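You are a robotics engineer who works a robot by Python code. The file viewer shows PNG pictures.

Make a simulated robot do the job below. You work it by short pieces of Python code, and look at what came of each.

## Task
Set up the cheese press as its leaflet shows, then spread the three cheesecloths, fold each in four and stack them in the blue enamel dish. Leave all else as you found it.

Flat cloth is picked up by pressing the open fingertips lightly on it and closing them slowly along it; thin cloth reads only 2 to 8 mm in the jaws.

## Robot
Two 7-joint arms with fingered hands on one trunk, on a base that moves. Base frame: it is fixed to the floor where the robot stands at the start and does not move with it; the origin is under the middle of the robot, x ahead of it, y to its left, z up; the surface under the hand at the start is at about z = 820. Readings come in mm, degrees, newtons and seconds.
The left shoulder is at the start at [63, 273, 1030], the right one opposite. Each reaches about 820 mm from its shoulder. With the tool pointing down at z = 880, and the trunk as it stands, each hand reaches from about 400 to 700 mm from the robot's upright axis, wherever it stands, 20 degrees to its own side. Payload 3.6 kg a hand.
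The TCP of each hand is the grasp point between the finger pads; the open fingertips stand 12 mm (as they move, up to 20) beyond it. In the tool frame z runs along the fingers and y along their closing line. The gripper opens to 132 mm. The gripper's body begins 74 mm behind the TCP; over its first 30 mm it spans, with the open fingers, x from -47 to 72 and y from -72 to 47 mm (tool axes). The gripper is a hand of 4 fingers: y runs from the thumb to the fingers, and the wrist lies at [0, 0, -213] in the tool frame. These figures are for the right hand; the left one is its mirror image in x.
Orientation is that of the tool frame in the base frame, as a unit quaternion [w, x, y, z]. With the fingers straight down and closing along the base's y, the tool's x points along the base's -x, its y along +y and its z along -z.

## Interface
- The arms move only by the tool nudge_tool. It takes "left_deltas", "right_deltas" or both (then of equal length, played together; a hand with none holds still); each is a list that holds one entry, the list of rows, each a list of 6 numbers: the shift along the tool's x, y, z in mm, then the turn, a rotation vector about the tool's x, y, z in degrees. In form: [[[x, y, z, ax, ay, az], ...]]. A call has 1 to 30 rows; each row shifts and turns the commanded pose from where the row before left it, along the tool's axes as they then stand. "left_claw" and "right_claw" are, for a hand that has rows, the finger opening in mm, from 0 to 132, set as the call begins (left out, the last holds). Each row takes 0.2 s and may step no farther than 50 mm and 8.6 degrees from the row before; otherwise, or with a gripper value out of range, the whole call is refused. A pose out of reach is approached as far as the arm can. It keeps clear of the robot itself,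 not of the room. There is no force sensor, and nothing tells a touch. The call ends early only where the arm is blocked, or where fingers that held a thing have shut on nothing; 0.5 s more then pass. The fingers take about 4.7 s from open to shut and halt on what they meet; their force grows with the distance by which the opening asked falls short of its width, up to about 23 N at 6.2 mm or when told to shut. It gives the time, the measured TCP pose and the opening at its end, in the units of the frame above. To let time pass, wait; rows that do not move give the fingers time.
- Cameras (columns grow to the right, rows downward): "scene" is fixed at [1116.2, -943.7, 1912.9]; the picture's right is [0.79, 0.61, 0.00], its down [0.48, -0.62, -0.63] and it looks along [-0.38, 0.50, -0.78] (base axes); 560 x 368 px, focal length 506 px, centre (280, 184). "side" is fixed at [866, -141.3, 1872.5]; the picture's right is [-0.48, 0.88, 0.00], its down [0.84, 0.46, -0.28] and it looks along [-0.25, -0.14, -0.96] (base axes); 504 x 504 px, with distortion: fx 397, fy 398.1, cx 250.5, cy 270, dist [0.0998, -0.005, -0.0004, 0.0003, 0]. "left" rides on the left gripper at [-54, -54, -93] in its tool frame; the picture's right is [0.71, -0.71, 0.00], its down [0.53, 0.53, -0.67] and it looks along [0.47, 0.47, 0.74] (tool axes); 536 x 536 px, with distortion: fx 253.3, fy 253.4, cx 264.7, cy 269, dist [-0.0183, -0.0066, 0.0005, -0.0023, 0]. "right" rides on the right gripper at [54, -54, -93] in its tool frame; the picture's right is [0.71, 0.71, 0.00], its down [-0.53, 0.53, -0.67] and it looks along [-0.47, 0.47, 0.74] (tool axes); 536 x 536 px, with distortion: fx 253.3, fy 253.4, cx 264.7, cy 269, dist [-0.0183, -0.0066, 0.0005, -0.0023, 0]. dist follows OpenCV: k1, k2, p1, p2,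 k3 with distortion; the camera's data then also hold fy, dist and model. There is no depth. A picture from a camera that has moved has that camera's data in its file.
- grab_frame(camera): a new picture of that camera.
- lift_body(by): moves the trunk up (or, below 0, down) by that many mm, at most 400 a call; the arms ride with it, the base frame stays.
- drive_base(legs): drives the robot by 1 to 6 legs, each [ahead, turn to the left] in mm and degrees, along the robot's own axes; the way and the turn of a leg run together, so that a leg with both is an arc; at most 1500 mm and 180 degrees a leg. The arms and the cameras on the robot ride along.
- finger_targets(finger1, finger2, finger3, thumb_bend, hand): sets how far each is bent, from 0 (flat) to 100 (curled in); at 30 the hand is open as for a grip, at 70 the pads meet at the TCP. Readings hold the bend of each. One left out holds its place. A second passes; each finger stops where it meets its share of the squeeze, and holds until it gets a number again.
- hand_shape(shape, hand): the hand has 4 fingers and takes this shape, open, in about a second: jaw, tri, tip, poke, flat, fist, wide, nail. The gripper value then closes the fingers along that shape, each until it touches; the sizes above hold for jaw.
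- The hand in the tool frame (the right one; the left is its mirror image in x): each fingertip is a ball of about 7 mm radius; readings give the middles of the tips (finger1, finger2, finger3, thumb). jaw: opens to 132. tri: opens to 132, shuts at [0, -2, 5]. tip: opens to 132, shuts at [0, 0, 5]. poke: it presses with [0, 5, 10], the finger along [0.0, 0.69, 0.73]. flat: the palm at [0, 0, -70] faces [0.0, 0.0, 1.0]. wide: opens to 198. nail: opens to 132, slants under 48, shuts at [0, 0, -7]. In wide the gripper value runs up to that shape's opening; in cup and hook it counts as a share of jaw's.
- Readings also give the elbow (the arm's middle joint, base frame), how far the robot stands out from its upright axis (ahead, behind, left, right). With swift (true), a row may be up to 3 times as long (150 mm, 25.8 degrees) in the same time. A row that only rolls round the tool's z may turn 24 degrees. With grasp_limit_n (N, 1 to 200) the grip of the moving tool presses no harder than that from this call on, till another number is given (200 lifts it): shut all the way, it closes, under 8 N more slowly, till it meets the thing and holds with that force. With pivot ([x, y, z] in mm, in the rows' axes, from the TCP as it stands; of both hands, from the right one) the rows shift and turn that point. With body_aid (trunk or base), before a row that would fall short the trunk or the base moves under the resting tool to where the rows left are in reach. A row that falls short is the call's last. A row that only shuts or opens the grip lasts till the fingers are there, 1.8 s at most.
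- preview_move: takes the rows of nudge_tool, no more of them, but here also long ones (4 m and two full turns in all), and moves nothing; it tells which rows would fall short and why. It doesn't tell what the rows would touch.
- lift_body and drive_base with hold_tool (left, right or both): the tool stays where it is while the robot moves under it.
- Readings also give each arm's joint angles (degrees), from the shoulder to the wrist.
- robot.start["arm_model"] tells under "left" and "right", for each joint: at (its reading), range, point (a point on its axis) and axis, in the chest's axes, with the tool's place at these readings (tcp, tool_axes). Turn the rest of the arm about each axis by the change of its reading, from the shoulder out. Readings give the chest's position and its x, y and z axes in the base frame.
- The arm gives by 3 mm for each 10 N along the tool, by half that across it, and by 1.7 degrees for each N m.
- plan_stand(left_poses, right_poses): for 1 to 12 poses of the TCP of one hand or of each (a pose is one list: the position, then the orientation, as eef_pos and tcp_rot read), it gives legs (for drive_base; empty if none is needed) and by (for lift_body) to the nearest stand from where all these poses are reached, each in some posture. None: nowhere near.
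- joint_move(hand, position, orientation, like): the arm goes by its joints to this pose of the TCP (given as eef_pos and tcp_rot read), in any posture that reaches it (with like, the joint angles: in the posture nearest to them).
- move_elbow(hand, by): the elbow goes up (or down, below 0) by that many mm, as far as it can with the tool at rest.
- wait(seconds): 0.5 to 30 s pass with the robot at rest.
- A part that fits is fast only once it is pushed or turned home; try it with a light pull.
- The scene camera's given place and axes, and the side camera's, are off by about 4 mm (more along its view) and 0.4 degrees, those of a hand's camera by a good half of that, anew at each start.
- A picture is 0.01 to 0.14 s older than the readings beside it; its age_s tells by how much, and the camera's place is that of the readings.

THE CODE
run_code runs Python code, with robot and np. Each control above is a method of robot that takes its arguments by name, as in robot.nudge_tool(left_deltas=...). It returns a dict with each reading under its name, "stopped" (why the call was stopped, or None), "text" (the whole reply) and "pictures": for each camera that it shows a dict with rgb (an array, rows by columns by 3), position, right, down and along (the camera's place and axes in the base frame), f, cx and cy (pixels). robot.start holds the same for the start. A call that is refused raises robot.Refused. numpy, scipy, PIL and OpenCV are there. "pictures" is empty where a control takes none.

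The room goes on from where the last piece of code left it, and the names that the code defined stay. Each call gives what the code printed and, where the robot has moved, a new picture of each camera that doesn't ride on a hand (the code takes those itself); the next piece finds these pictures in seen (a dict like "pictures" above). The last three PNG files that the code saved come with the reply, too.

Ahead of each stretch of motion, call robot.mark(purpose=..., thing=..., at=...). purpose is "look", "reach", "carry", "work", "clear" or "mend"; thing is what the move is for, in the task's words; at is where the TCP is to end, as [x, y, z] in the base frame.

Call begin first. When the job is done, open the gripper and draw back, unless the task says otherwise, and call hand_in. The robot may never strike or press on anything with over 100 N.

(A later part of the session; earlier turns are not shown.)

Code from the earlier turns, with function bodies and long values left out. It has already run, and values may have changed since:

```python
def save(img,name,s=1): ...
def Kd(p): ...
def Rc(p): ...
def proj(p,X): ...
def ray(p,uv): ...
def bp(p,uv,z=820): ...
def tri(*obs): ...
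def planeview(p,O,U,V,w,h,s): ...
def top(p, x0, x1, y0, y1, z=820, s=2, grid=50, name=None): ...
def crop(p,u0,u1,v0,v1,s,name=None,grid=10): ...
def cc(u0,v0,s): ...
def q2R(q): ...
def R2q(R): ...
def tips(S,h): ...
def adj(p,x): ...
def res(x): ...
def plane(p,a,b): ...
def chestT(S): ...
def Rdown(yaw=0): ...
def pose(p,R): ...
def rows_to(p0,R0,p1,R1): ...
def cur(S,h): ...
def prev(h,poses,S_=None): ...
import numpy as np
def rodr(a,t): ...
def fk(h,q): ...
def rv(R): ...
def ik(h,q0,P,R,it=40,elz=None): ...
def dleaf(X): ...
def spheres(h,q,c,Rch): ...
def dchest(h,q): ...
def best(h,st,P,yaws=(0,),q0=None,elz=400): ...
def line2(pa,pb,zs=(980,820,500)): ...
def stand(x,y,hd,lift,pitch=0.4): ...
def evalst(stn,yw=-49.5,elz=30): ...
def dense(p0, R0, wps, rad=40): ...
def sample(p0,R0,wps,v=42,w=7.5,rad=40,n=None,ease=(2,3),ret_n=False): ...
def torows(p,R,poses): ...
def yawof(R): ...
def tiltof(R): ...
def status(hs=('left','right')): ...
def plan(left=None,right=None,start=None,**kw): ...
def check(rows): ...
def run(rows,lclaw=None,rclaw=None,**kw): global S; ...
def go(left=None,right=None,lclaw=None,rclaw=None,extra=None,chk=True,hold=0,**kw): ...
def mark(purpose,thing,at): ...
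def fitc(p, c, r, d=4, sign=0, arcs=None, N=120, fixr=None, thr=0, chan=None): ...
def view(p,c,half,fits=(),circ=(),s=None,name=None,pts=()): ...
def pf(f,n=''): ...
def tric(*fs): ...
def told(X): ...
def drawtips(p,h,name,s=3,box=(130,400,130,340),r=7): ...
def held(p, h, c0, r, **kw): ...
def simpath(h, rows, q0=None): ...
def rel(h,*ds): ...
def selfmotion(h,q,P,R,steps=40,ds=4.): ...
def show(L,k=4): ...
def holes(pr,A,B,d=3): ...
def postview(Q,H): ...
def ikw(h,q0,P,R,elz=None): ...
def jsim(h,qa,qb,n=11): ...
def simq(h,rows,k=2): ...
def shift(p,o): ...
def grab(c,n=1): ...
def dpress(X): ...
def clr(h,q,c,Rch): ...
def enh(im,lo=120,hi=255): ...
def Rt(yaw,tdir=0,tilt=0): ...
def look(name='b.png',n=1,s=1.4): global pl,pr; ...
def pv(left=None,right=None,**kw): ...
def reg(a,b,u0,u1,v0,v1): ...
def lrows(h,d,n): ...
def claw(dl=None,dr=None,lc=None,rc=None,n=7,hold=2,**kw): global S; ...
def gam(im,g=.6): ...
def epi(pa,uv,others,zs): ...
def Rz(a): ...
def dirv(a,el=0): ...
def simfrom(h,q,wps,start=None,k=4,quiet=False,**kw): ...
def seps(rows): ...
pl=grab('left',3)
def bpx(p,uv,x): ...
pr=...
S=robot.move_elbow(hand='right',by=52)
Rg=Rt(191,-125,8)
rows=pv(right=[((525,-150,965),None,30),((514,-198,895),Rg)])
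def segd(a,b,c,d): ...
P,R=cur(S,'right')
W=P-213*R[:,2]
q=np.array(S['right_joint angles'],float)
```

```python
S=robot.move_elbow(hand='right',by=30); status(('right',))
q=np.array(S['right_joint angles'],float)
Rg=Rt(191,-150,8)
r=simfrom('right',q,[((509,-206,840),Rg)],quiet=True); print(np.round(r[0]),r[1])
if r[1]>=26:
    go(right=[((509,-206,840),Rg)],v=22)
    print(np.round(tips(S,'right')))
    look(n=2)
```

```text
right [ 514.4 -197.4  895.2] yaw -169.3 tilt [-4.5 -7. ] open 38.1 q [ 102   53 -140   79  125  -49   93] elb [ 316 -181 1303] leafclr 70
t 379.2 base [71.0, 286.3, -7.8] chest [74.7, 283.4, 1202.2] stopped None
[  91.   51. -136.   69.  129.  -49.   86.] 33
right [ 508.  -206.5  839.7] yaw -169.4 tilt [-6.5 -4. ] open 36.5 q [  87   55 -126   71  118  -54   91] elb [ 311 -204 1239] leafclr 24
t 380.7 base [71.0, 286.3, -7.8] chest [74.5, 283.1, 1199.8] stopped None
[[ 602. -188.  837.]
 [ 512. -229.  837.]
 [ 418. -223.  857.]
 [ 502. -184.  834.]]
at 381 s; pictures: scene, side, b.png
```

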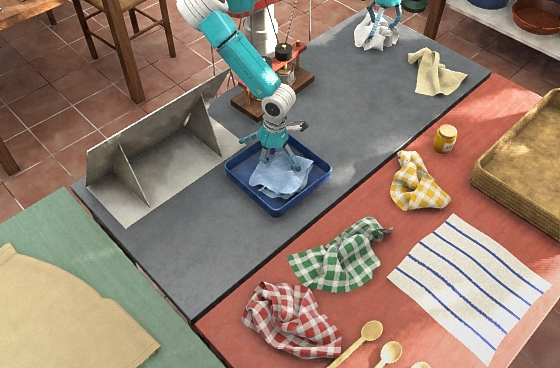

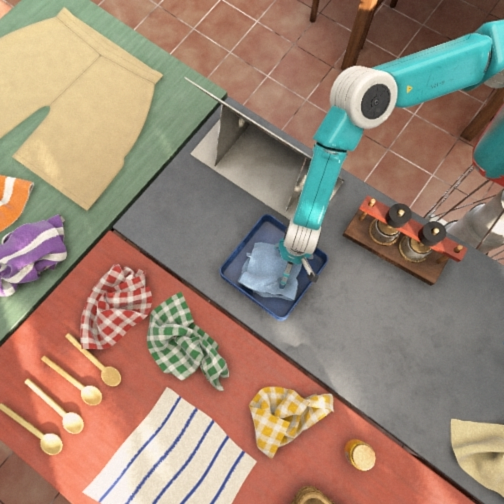

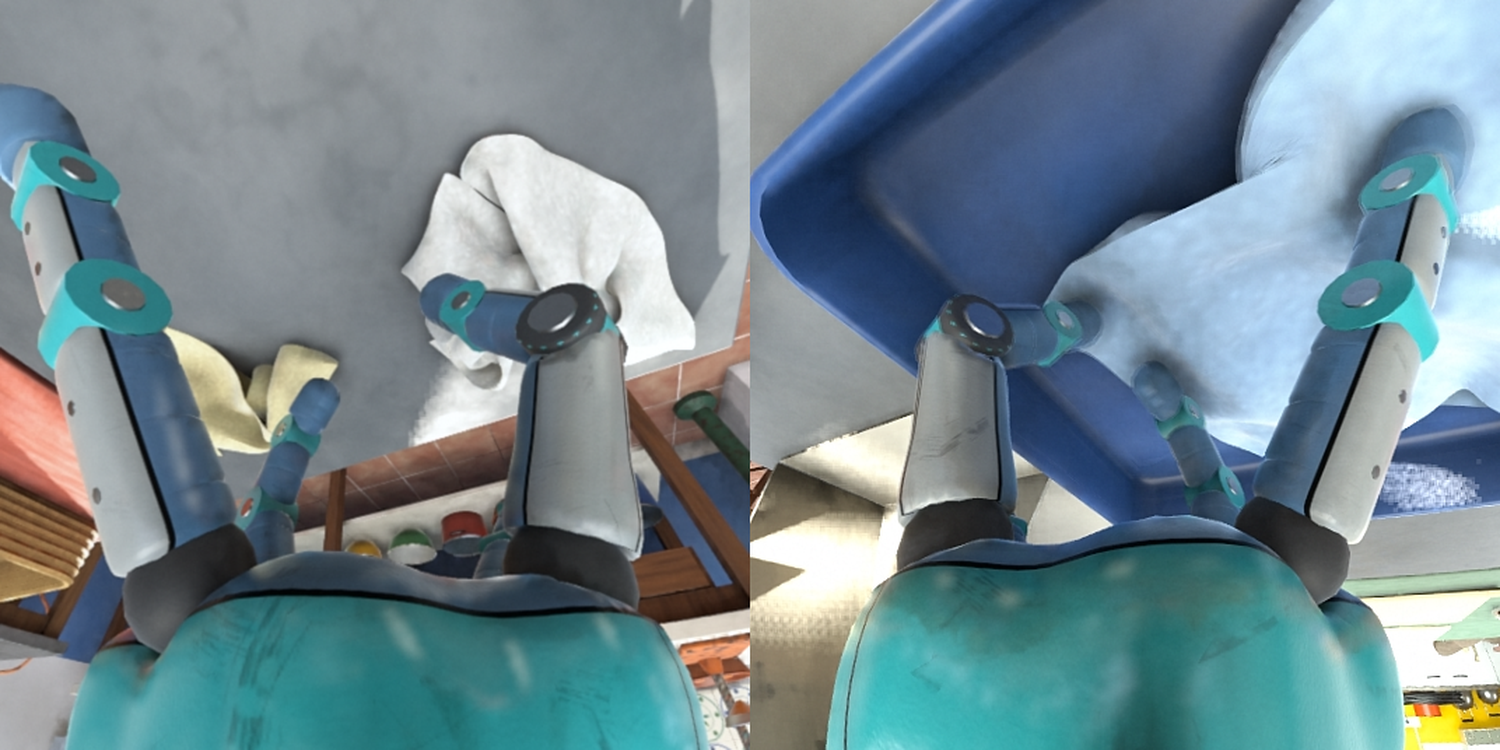

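```python
claw(None,[1.5,0,-2.5],None,0,n=1,hold=0,grasp_limit_n=16)
status(('right',))
look(n=2)
```

```text
right [ 510.3 -205.9  838.4] yaw -169.3 tilt [-6.7 -3.9] open 20.2 q [  87   55 -125   70  118  -54   91] elb [ 312 -202 1237] leafclr 24
t 382.1 base [71.0, 286.3, -7.8] chest [74.7, 283.1, 1199.8] stopped None
right [ 510.3 -205.9  838.4] yaw -169.3 tilt [-6.7 -3.9] open 20.2 q [  87   55 -125   70  118  -54   91] elb [ 312 -202 1237] leafclr 24
t 382.1 base [71.0, 286.3, -7.8] chest [74.7, 283.1, 1199.8] stopped None
at 382 s; pictures: scene, side, b.png
```

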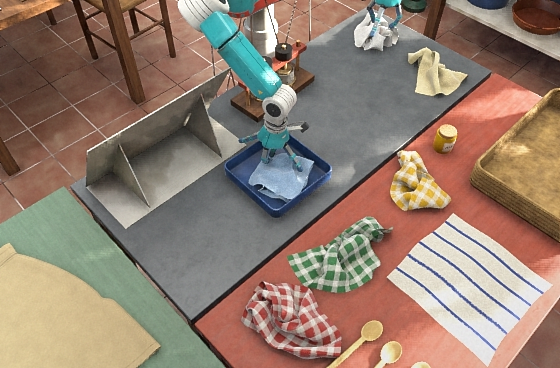

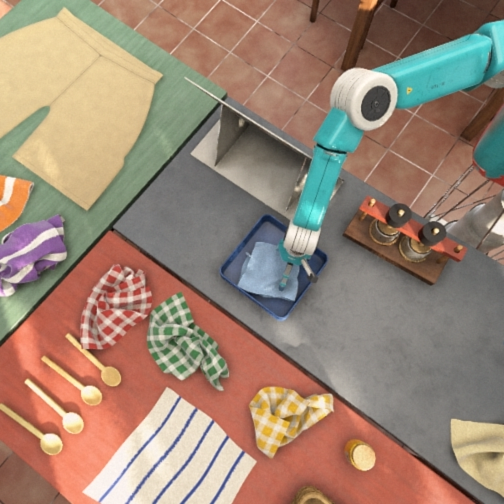

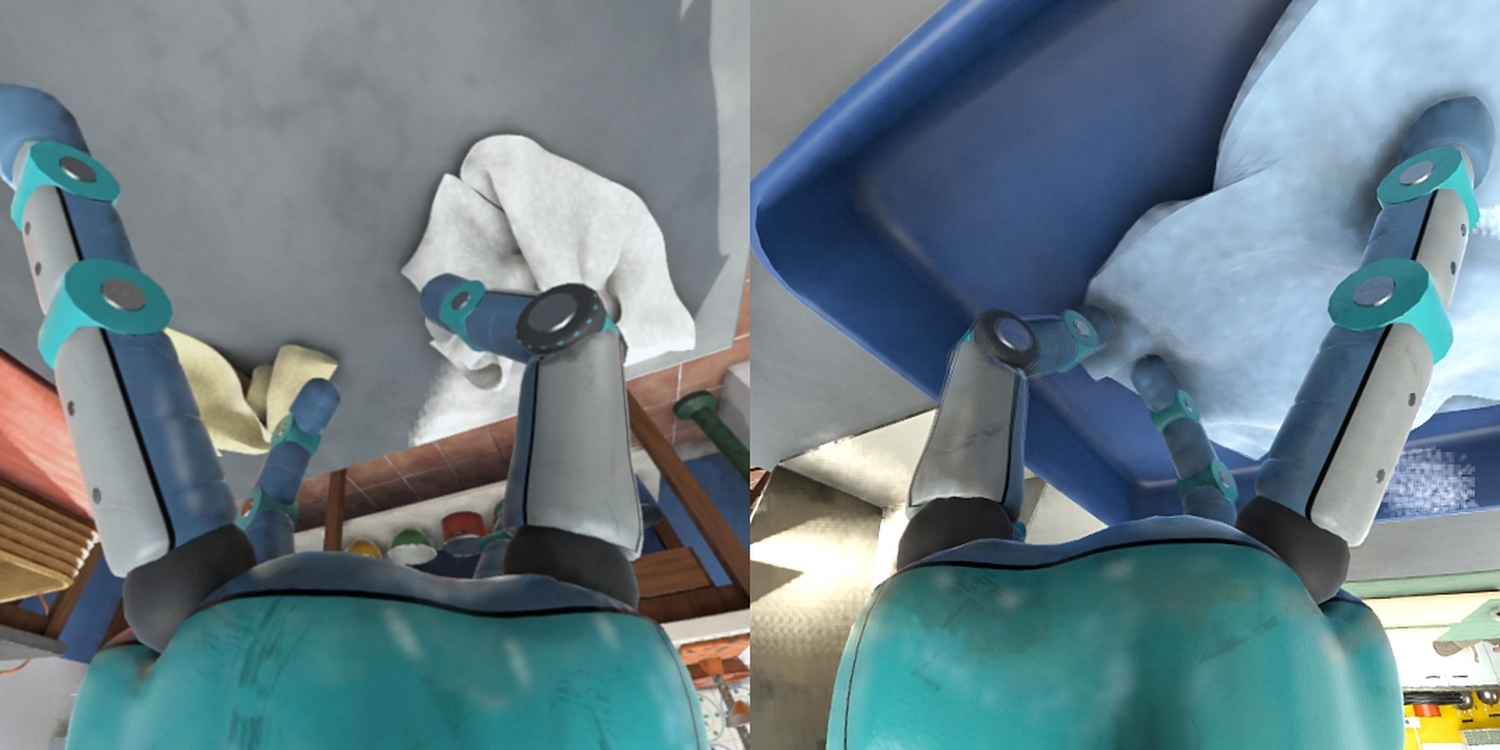

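```python
claw(None,[0,0,0],None,0,n=1,hold=0)
status(('right',))
look(n=2)
```

```text
right [ 510.8 -207.   840.9] yaw -169.5 tilt [-6.6 -3.9] open 0.0 q [  87   55 -125   70  118  -54   90] elb [ 312 -203 1238] leafclr 25
t 383.6 base [71.0, 286.3, -7.8] chest [74.3, 283.4, 1199.8] stopped None
right [ 510.8 -207.   840.9] yaw -169.5 tilt [-6.6 -3.9] open 0.0 q [  87   55 -125   70  118  -54   90] elb [ 312 -203 1238] leafclr 25
t 383.6 base [71.0, 286.3, -7.8] chest [74.3, 283.4, 1199.8] stopped None
at 384 s; pictures: scene, side, b.png
```

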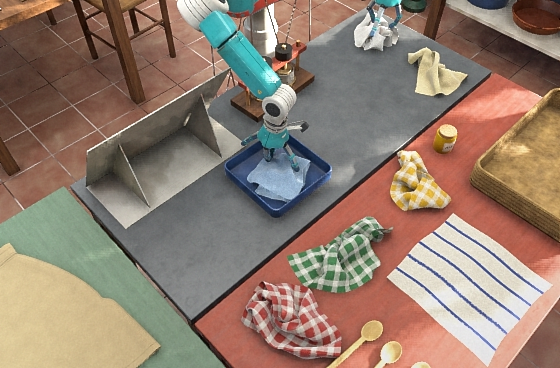

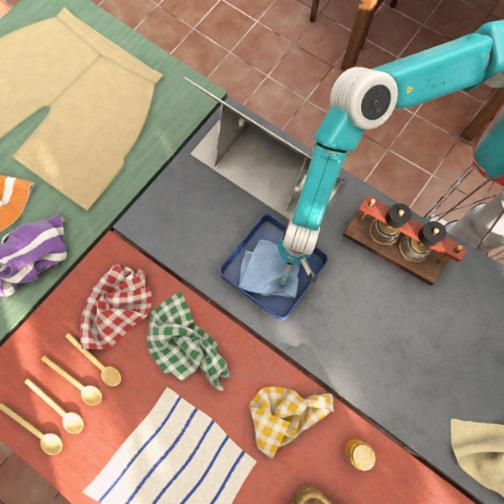

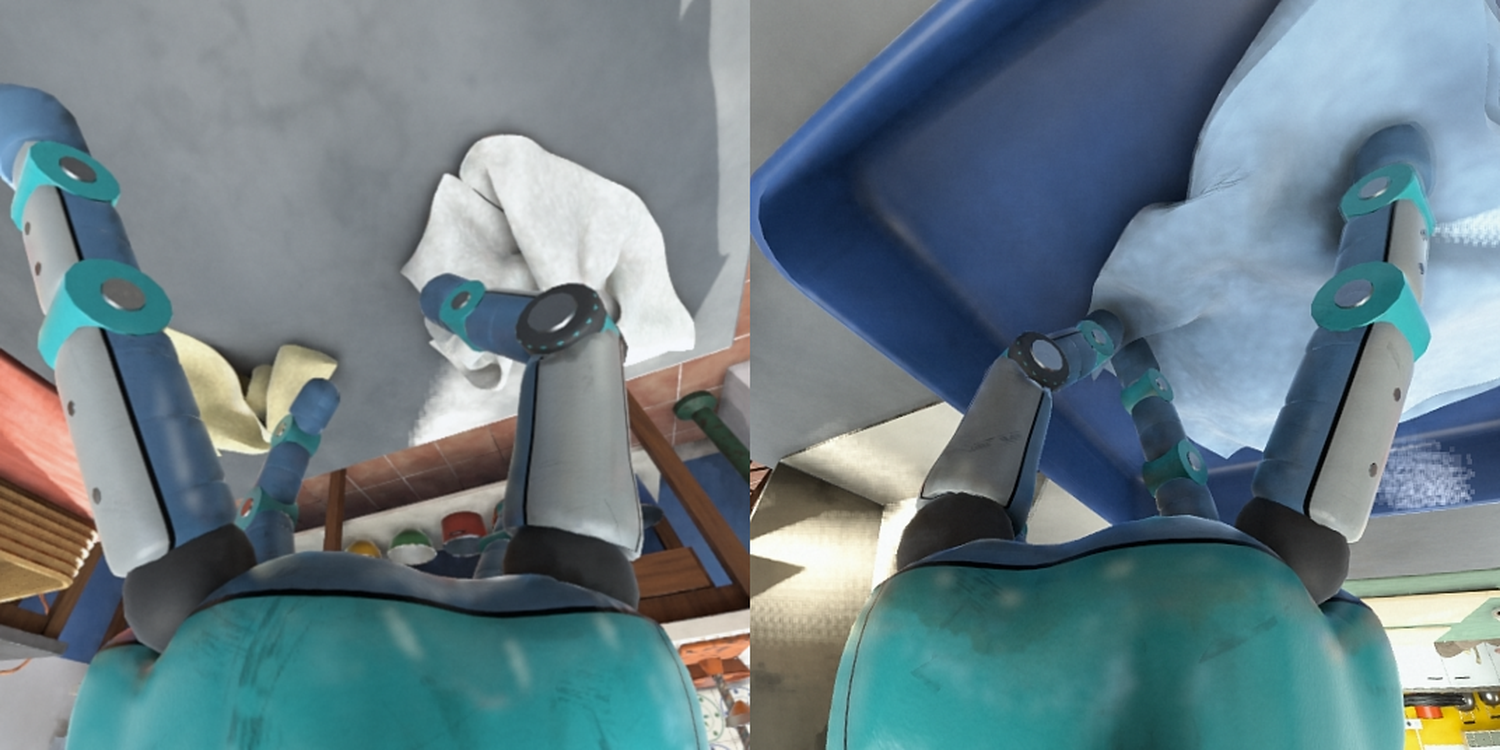

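```python
print(robot.start['arm_model']['right']['range'])
print(robot.start['arm_model']['left']['range'])
wp=[((522,-200,930),Rt(191,-150,4),40),((550,-140,1110),Rt(215,0,10),60),((590,130,1290),Rt(270,10,30))]
rows=pv(right=wp,v=42)
simq('right',rows['right'],k=2)
```

```text
[[-66.0, 170.0], [-23.0, 147.0], [-147.0, 147.0], [2.0, 144.0], [-164.0, 164.0], [-115.0, 115.0], [-172.0, 172.0]]
[[-66.0, 170.0], [-23.0, 147.0], [-147.0, 147.0], [2.0, 144.0], [-164.0, 164.0], [-115.0, 115.0], [-172.0, 172.0]]
17 every row is in reach
[ 513 -206  857] [  89   56 -125   71  119  -55   91] [ 308 -205 1248] 35 0
[ 522 -198  929] [  97   62 -124   77  119  -59   91] [ 290 -213 1292] 80 0
[ 534 -175 1006] [ 107   67 -123   85  117  -62   87] [ 265 -218 1336] 103 0
[ 546 -146 1083] [ 115   70 -119   89  116  -65   80] [ 246 -217 1366] 136 0
[ 556  -98 1138] [ 121   68 -115   92  115  -67   76] [ 242 -204 1389] 183 0
[ 566  -30 1184] [ 125   63 -111   93  114  -67   72] [ 251 -177 1411] 243 0
[ 576   39 1229] [ 129   57 -106   91  114  -67   65] [ 263 -143 1430] 285 0
[ 586  101 1271] [ 131   50 -102   86  114  -68   57] [ 274 -108 1442] 287 0
[ 590  130 1290] [ 132   47 -100   83  114  -68   52] [ 279  -90 1447] 287 0
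at 384 s; pictures: scene, side
```

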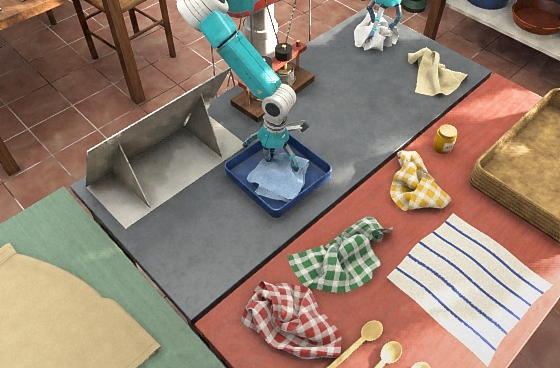

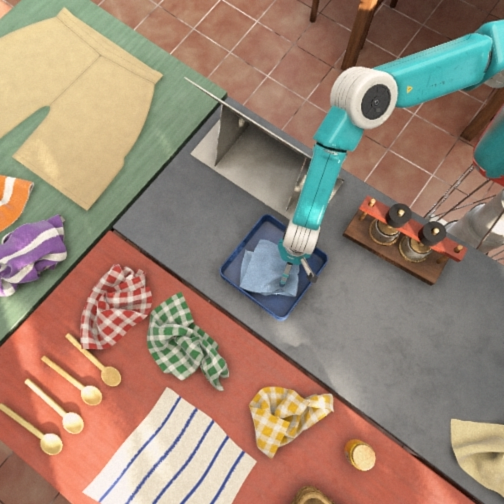

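```python
mark('mend','blue cheesecloth',[590,130,1290])
rw=rows['right']
S=run({'right':rw[:7]}) or S
status(('right',))
look(n=1)
```

```text
Traceback (most recent call last):
  File "code180", line 4, in <module>
    status(('right',))
    ~~~~~~^^^^^^^^^^^^
  File "code17", line 45, in status
    c,Rch=chestT(S)
          ~~~~~~^^^
  File "code7", line 19, in chestT
    def chestT(S): return np.array(S['chest position'],float),np.array(S['chest axes'],float).T
                                   ~^^^^^^^^^^^^^^^^^^
TypeError: 'bool' object is not subscriptable
at 386 s; pictures: scene, side
```

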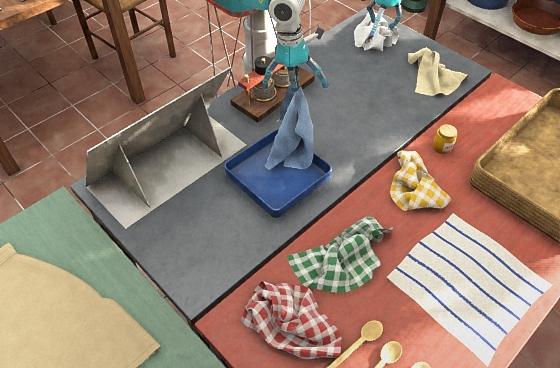

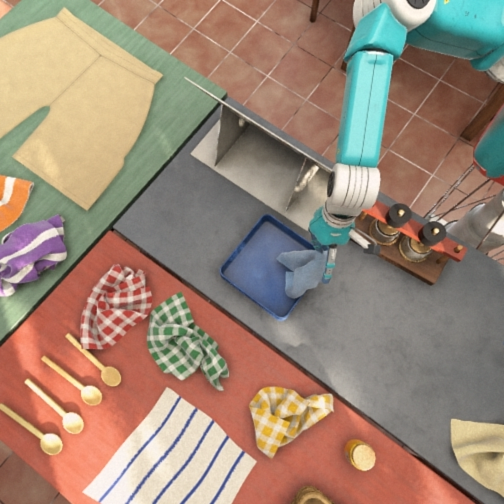

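```python
S=robot.nudge_tool(right_deltas=[[list(map(float,r)) for r in rw[7:]]])
status()
ps=grab('scene',4); pd=grab('side',4)
look(n=2)
save(crop(ps,260,440,0,170,6,grid=10),'a.png')
save(crop(pd,300,504,220,420,5,grid=10),'c.png')
```

```text
left [500.4 400.7 959.2] yaw -79.9 tilt [-0.1 -0.2] open 44.6 q [ 77  52 -76 112 -94  83 -87] elb [ 436  682 1209] leafclr 178
right [ 590.8  130.5 1286.8] yaw -88.7 tilt [29.5  6. ] open 0.0 q [131  47 -99  83 114 -68  53] elb [ 281  -91 1446] leafclr 288
t 390.7 base [71.0, 286.3, -7.8] chest [74.6, 282.9, 1202.0] stopped None
at 392 s; pictures: scene, side, b.png, a.png, c.png
```

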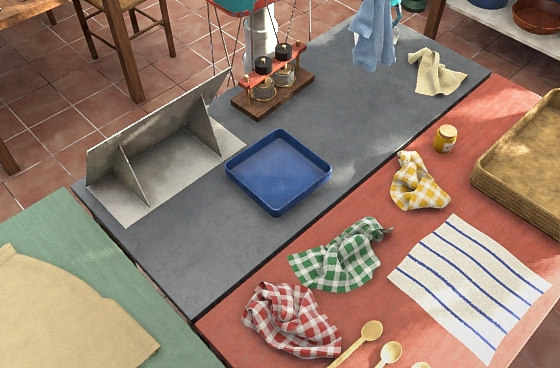

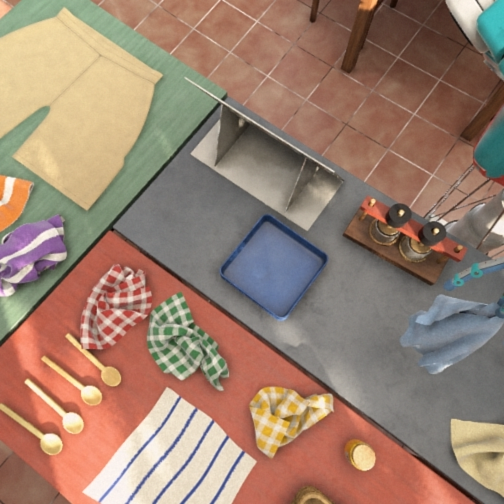

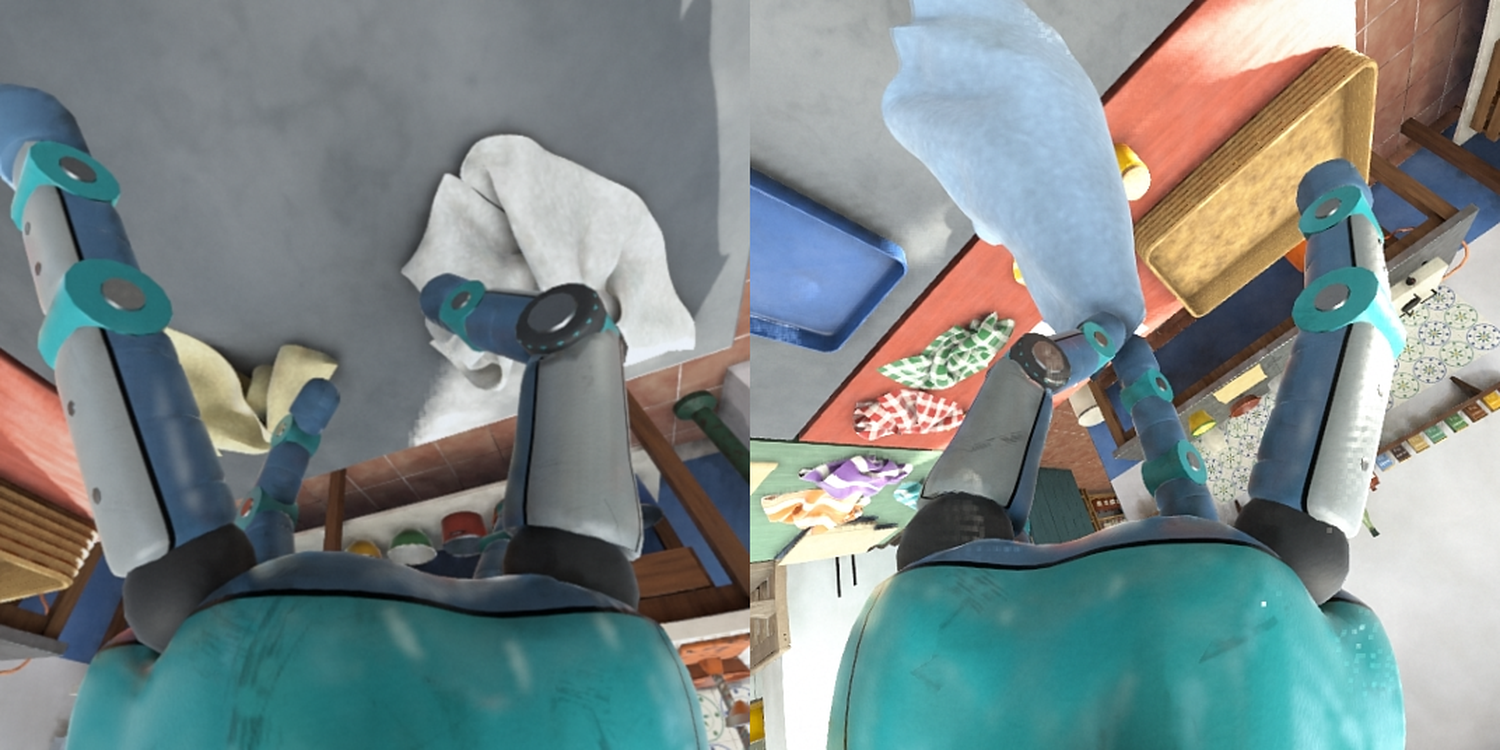

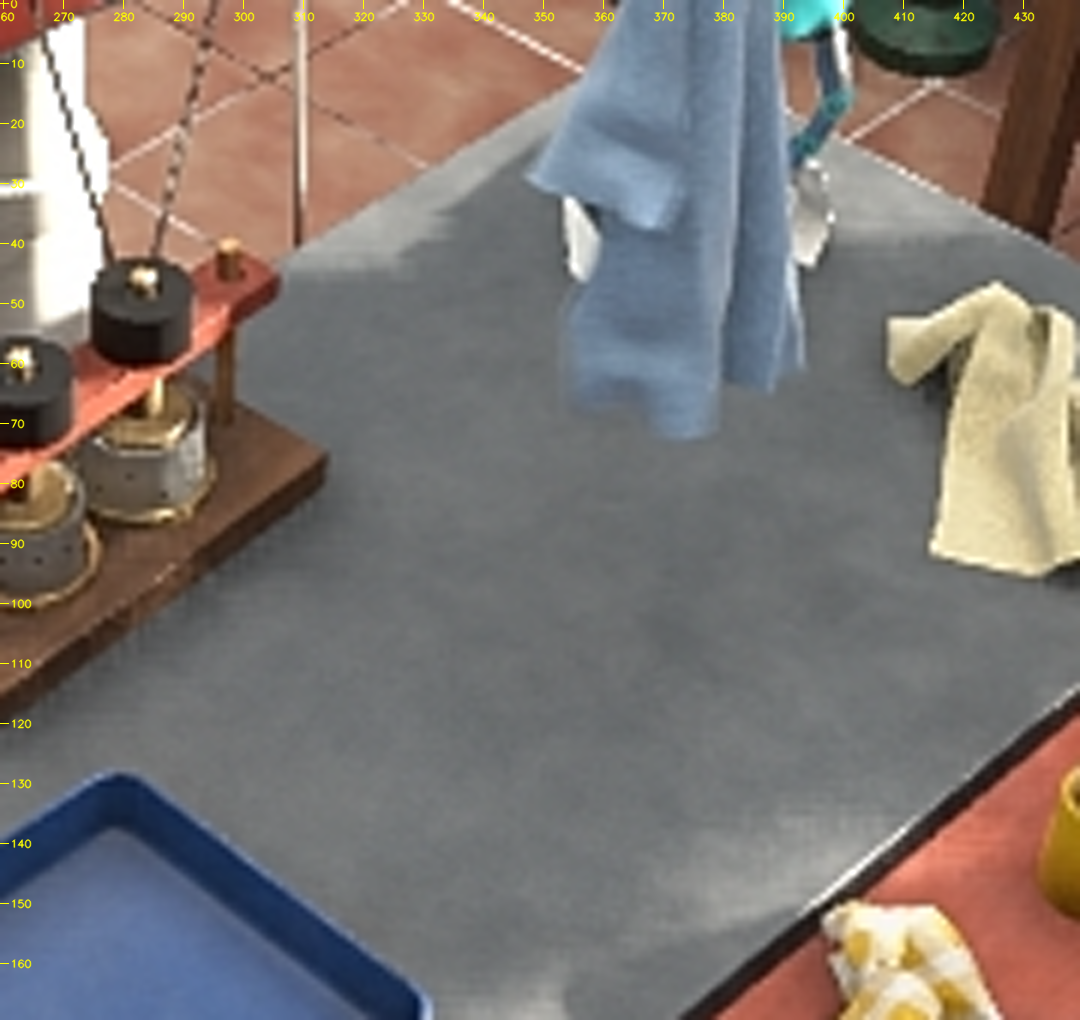

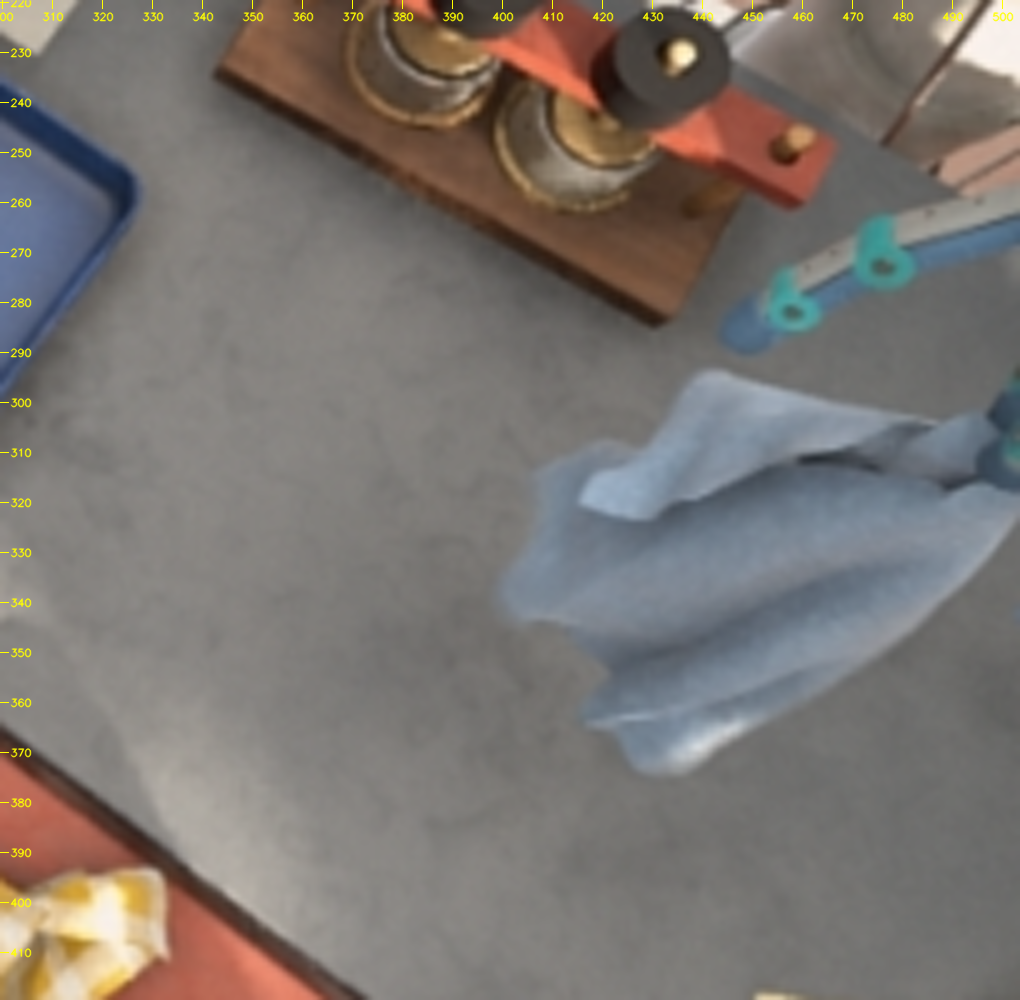

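```python
ps=grab('scene',6); pd=grab('side',6); look(n=3)
save(gam(crop(ps,335,410,0,85,12,grid=5),1.0) if False else crop(ps,335,410,0,85,12,grid=5),'a.png')
save(crop(pd,390,504,280,385,9,grid=5),'c.png')
for a,b in [((370,37),(416,319)),((348,29),(441,295)),((375,72),(400,341)),((388,65),(417,364)),((393,61),(430,374)),((357,68),(408,313))]:
    print(a,b,tri((ps,a),(pd,b)))
```

```text
(370, 37) (416, 319) (array([ 621.11618304,   74.80160507, 1133.53361339]), [array([-1.6, -0.8]), array([-0.5,  2.5])])
(348, 29) (441, 295) (array([ 541.20434166,  105.81297768, 1105.09690443]), [array([-0.3, -0.2]), array([-0.1,  0.5])])
(375, 72) (400, 341) (array([ 642.18020683,   96.2395262 , 1017.9617494 ]), [array([-2. , -0.8]), array([-0.5,  2.8])])
(388, 65) (417, 364) (array([ 663.5200806 ,  140.71189133, 1021.83246619]), [array([0.2, 0.1]), array([ 0. , -0.3])])
(393, 61) (430, 374) (array([ 665.73489155,  171.03335619, 1017.19422038]), [array([1.1, 0.4]), array([ 0.2, -1.6])])
(357, 68) (408, 313) (array([ 581.73723771,   91.88566393, 1008.37297024]), [array([-3.7, -1.9]), array([-1.2,  5.4])])
at 394 s; pictures: b.png, a.png, c.png
```

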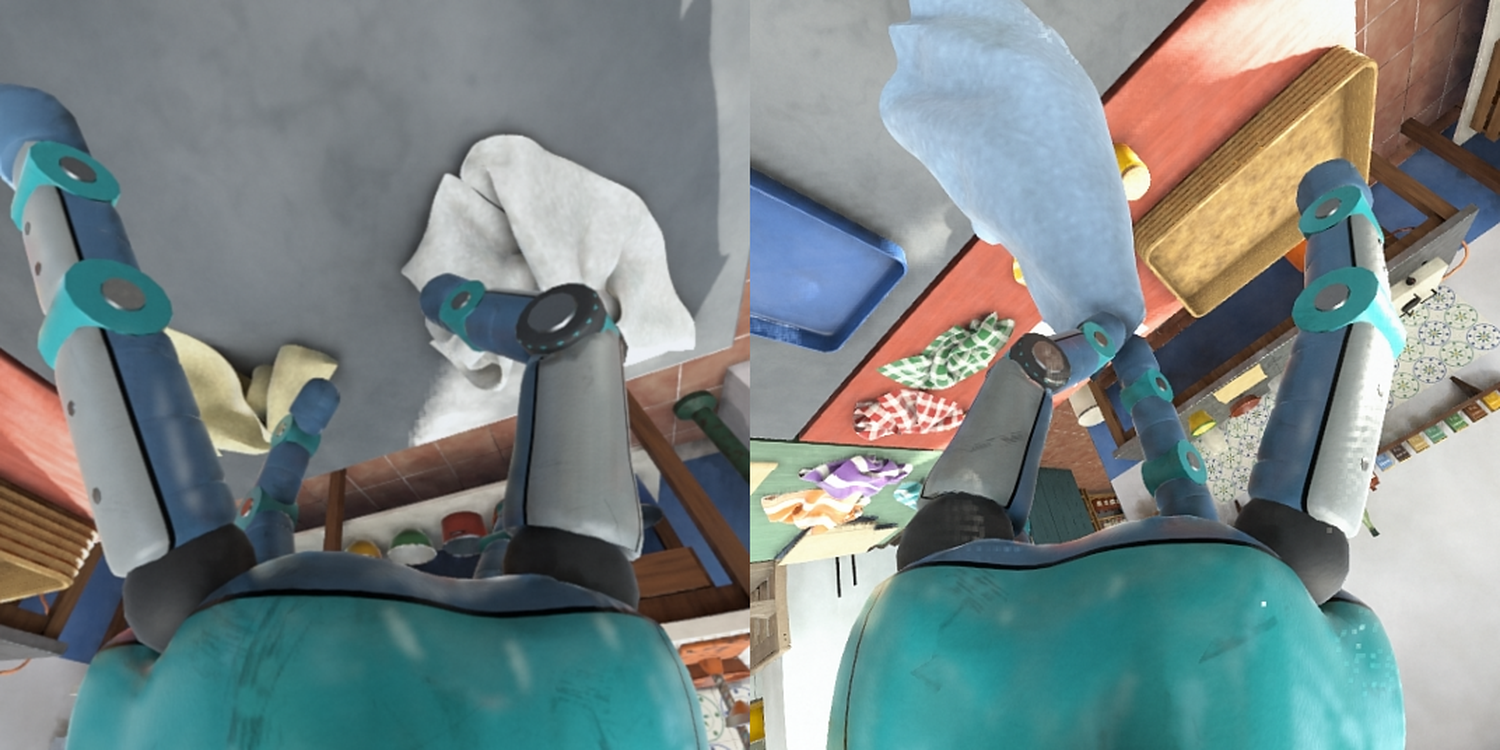

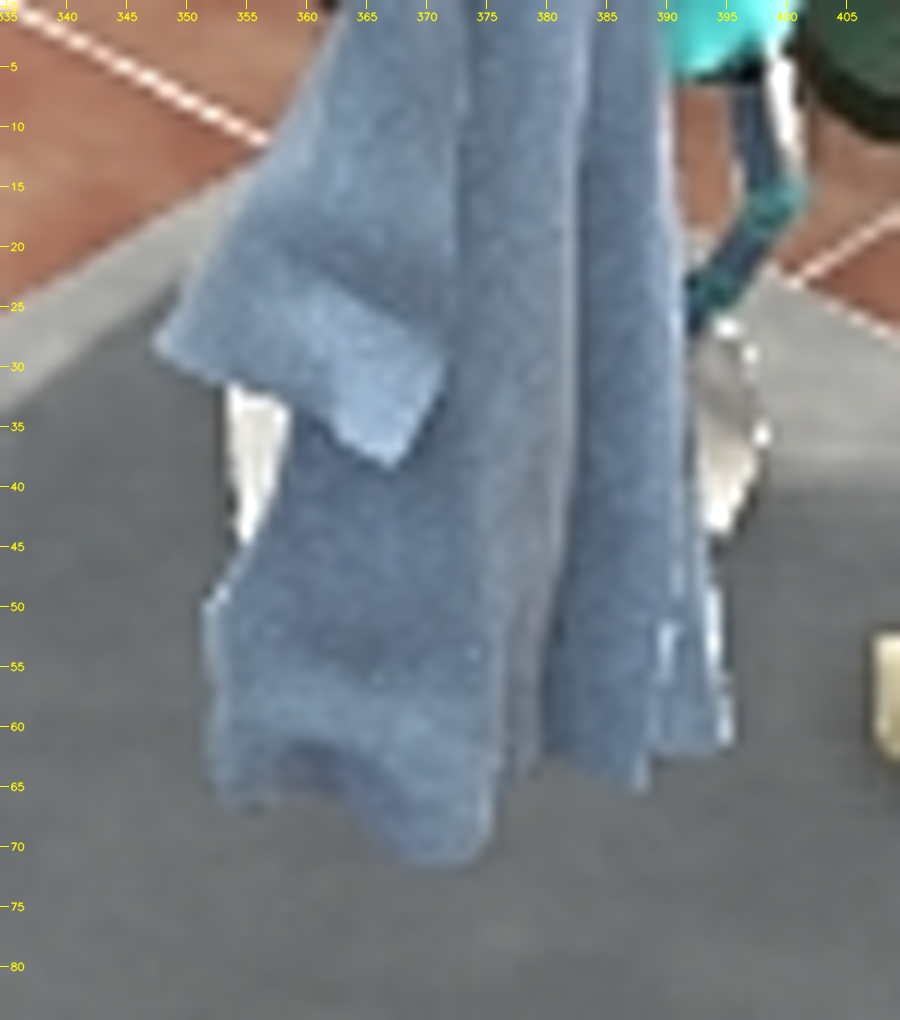

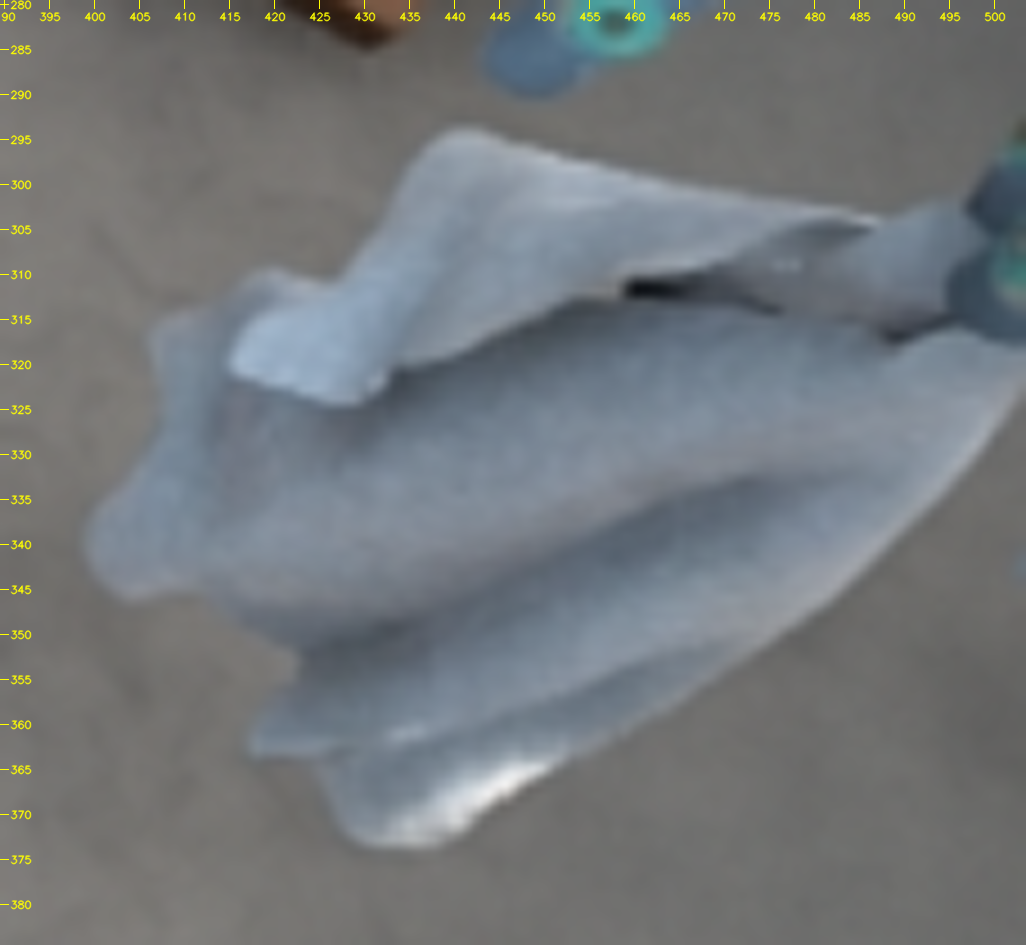

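```python
ql=np.array(S['left_joint angles'],float)
for td,tilt,yaw in [(-72,55,-72),(-50,60,-50),(-40,70,-40),(-90,60,-90),(-30,75,-30)]:
    Rg=Rt(yaw,td,tilt)
    Pg=np.array([600,150,1020])-150*Rg[:,2]*np.array([1,1,0.0])/np.linalg.norm(Rg[:2,2])
    r=simfrom('left',ql,[(Pg,Rg)],quiet=True); print(td,tilt,np.round(Pg),np.round(r[0]),r[1],r[2])
```

```text
-72 55 [ 554.  293. 1020.] [  58.   56.  -59.  115. -108.   37.  -85.] 180 0
-50 60 [ 504.  265. 1020.] [  53.   46.  -62.  133. -159.   61.  -32.] 148 0
-40 70 [ 485.  246. 1020.] [  -7.  -21.  -19.  131. -162.   66. -124.] 124 72
-90 60 [ 600.  300. 1020.] [  55.   48.  -49.   90.  -67.   50. -141.] 182 0
-30 75 [ 470.  225. 1020.] [ 149.  -21. -139.  129. -152.   77.  107.] 72 139
at 394 s; pictures: none, as the robot has not moved
```

```python
mark('reach','blue cheesecloth',[610,200,1010])
Rl=Rt(-88,-88,62)
go(left=[((605,320,1030),Rl)],lclaw=40,v=40,w=7.5)
look(n=3)
save(crop(pl,100,400,40,340,3.5,grid=20),'c.png')
```

```text
left [ 605.7  320.2 1029.9] yaw -88.0 tilt [  4.1 -62.2] open 39.8 q [  52   50  -46   92  -65   49 -142] elb [ 397  716 1109] leafclr 285
t 396.4 base [71.0, 286.3, -7.8] chest [74.5, 283.1, 1202.1] stopped None
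at 396 s; pictures: scene, side, b.png, c.png
```

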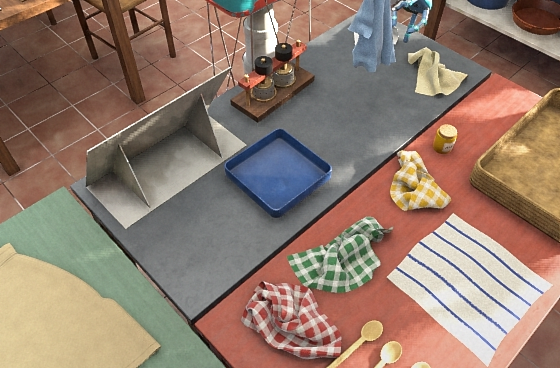

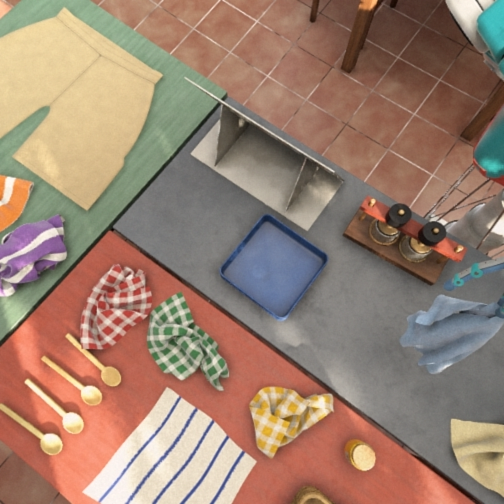

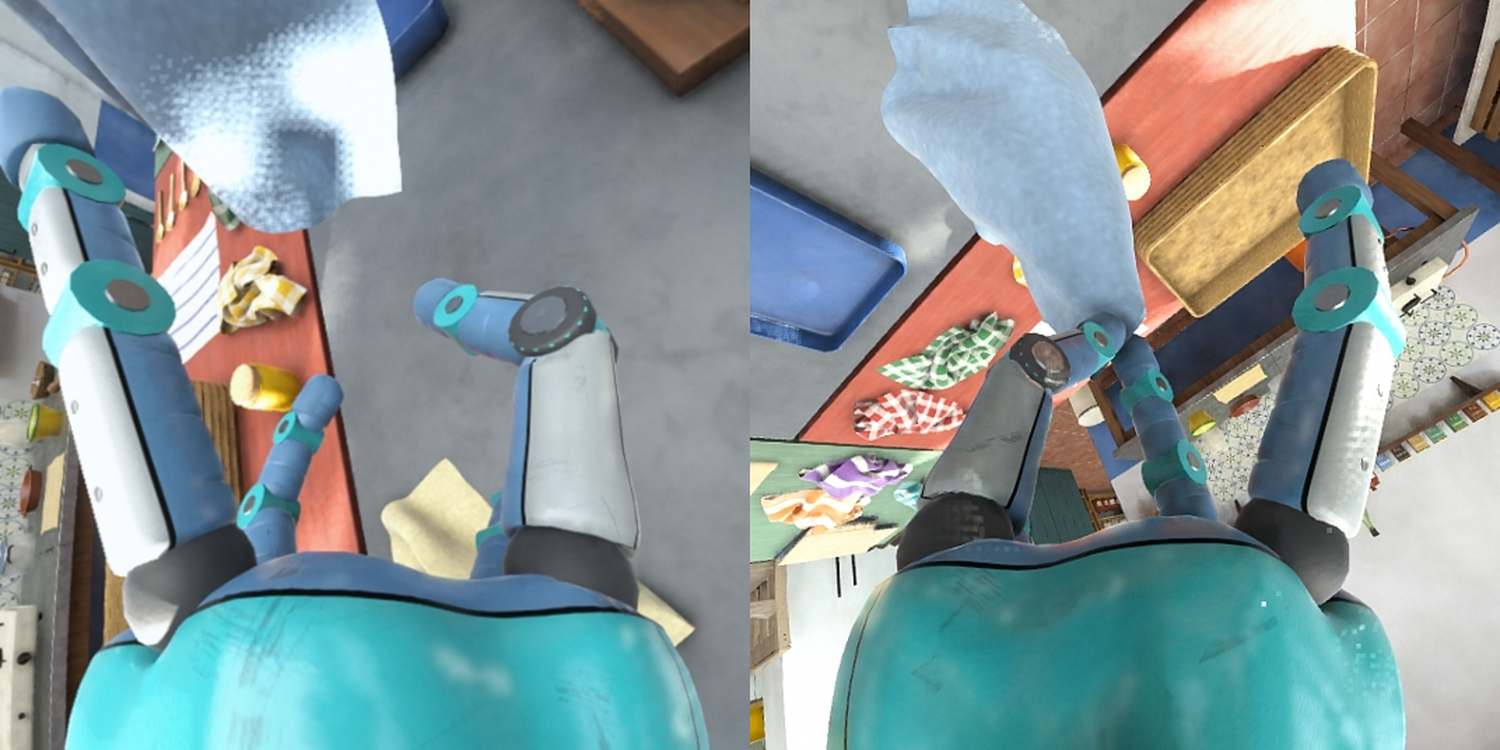

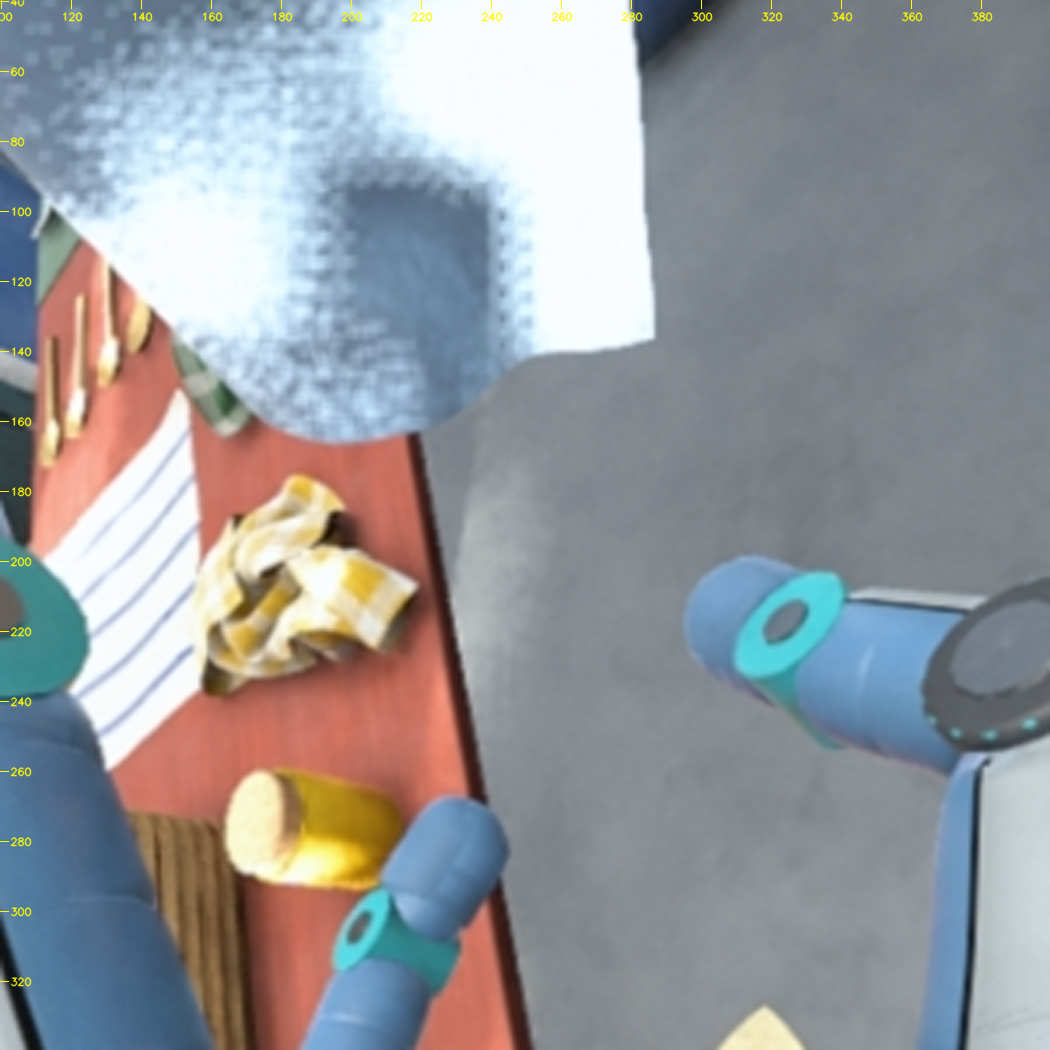

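```python
Pr,Rr=cur(S,'right')
for z in (1020,1010,1000,990,980,970,960):
    X=bp(pl,(286.5,136.5),z); print(z,np.round(X),'d',round(np.linalg.norm(X-Pr)),np.round(proj(ps,X)),np.round(proj(pd,X)),np.round(proj(pr,X)))
for uv in [(280,40),(272,0),(250,141),(225,160),(195,165),(170,153),(115,100)]:
    print(uv,[np.round(bp(pl,uv,z)) for z in (1040,1020,1000,980)])
save(gam(pl['rgb'],1.0) if False else pl['rgb'],'a.png',2)
```

```text
1020 [ 573.  260. 1020.] d 297 [382.  34.] [490. 354.] [ 223. -108.]
1010 [ 575.  248. 1010.] d 301 [380.  39.] [481. 352.] [212. -93.]
1000 [ 578.  237. 1000.] d 306 [378.  44.] [473. 351.] [202. -78.]
990 [580. 225. 990.] d 312 [376.  49.] [464. 349.] [193. -64.]
980 [582. 214. 980.] d 318 [375.  53.] [456. 348.] [184. -51.]
970 [584. 203. 970.] d 325 [373.  58.] [448. 347.] [177. -39.]
960 [587. 191. 960.] d 332 [371.  63.] [441. 345.] [170. -27.]
(280, 40) [array([ 549.,  229., 1040.]), array([ 548.,  193., 1020.]), array([ 548.,  157., 1000.]), array([547., 121., 980.])]
(272, 0) [array([ 540.,  197., 1040.]), array([ 538.,  154., 1020.]), array([ 535.,  110., 1000.]), array([532.,  66., 980.])]
(250, 141) [array([ 585.,  266., 1040.]), array([ 594.,  240., 1020.]), array([ 602.,  213., 1000.]), array([611., 186., 980.])]
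(225, 160) [array([ 603.,  262., 1040.]), array([ 616.,  234., 1020.]), array([ 629.,  206., 1000.]), array([642., 178., 980.])]
(195, 165) [array([ 625.,  244., 1040.]), array([ 643.,  211., 1020.]), array([ 661.,  179., 1000.]), array([679., 147., 980.])]
(170, 153) [array([ 644.,  211., 1040.]), array([ 667.,  171., 1020.]), array([ 690.,  130., 1000.]), array([713.,  90., 980.])]
(115, 100) [array([ 716.,   39., 1040.]), array([ 757.,  -44., 1020.]), array([ 798., -127., 1000.]), array([ 838., -209.,  980.])]
at 396 s; pictures: a.png
```

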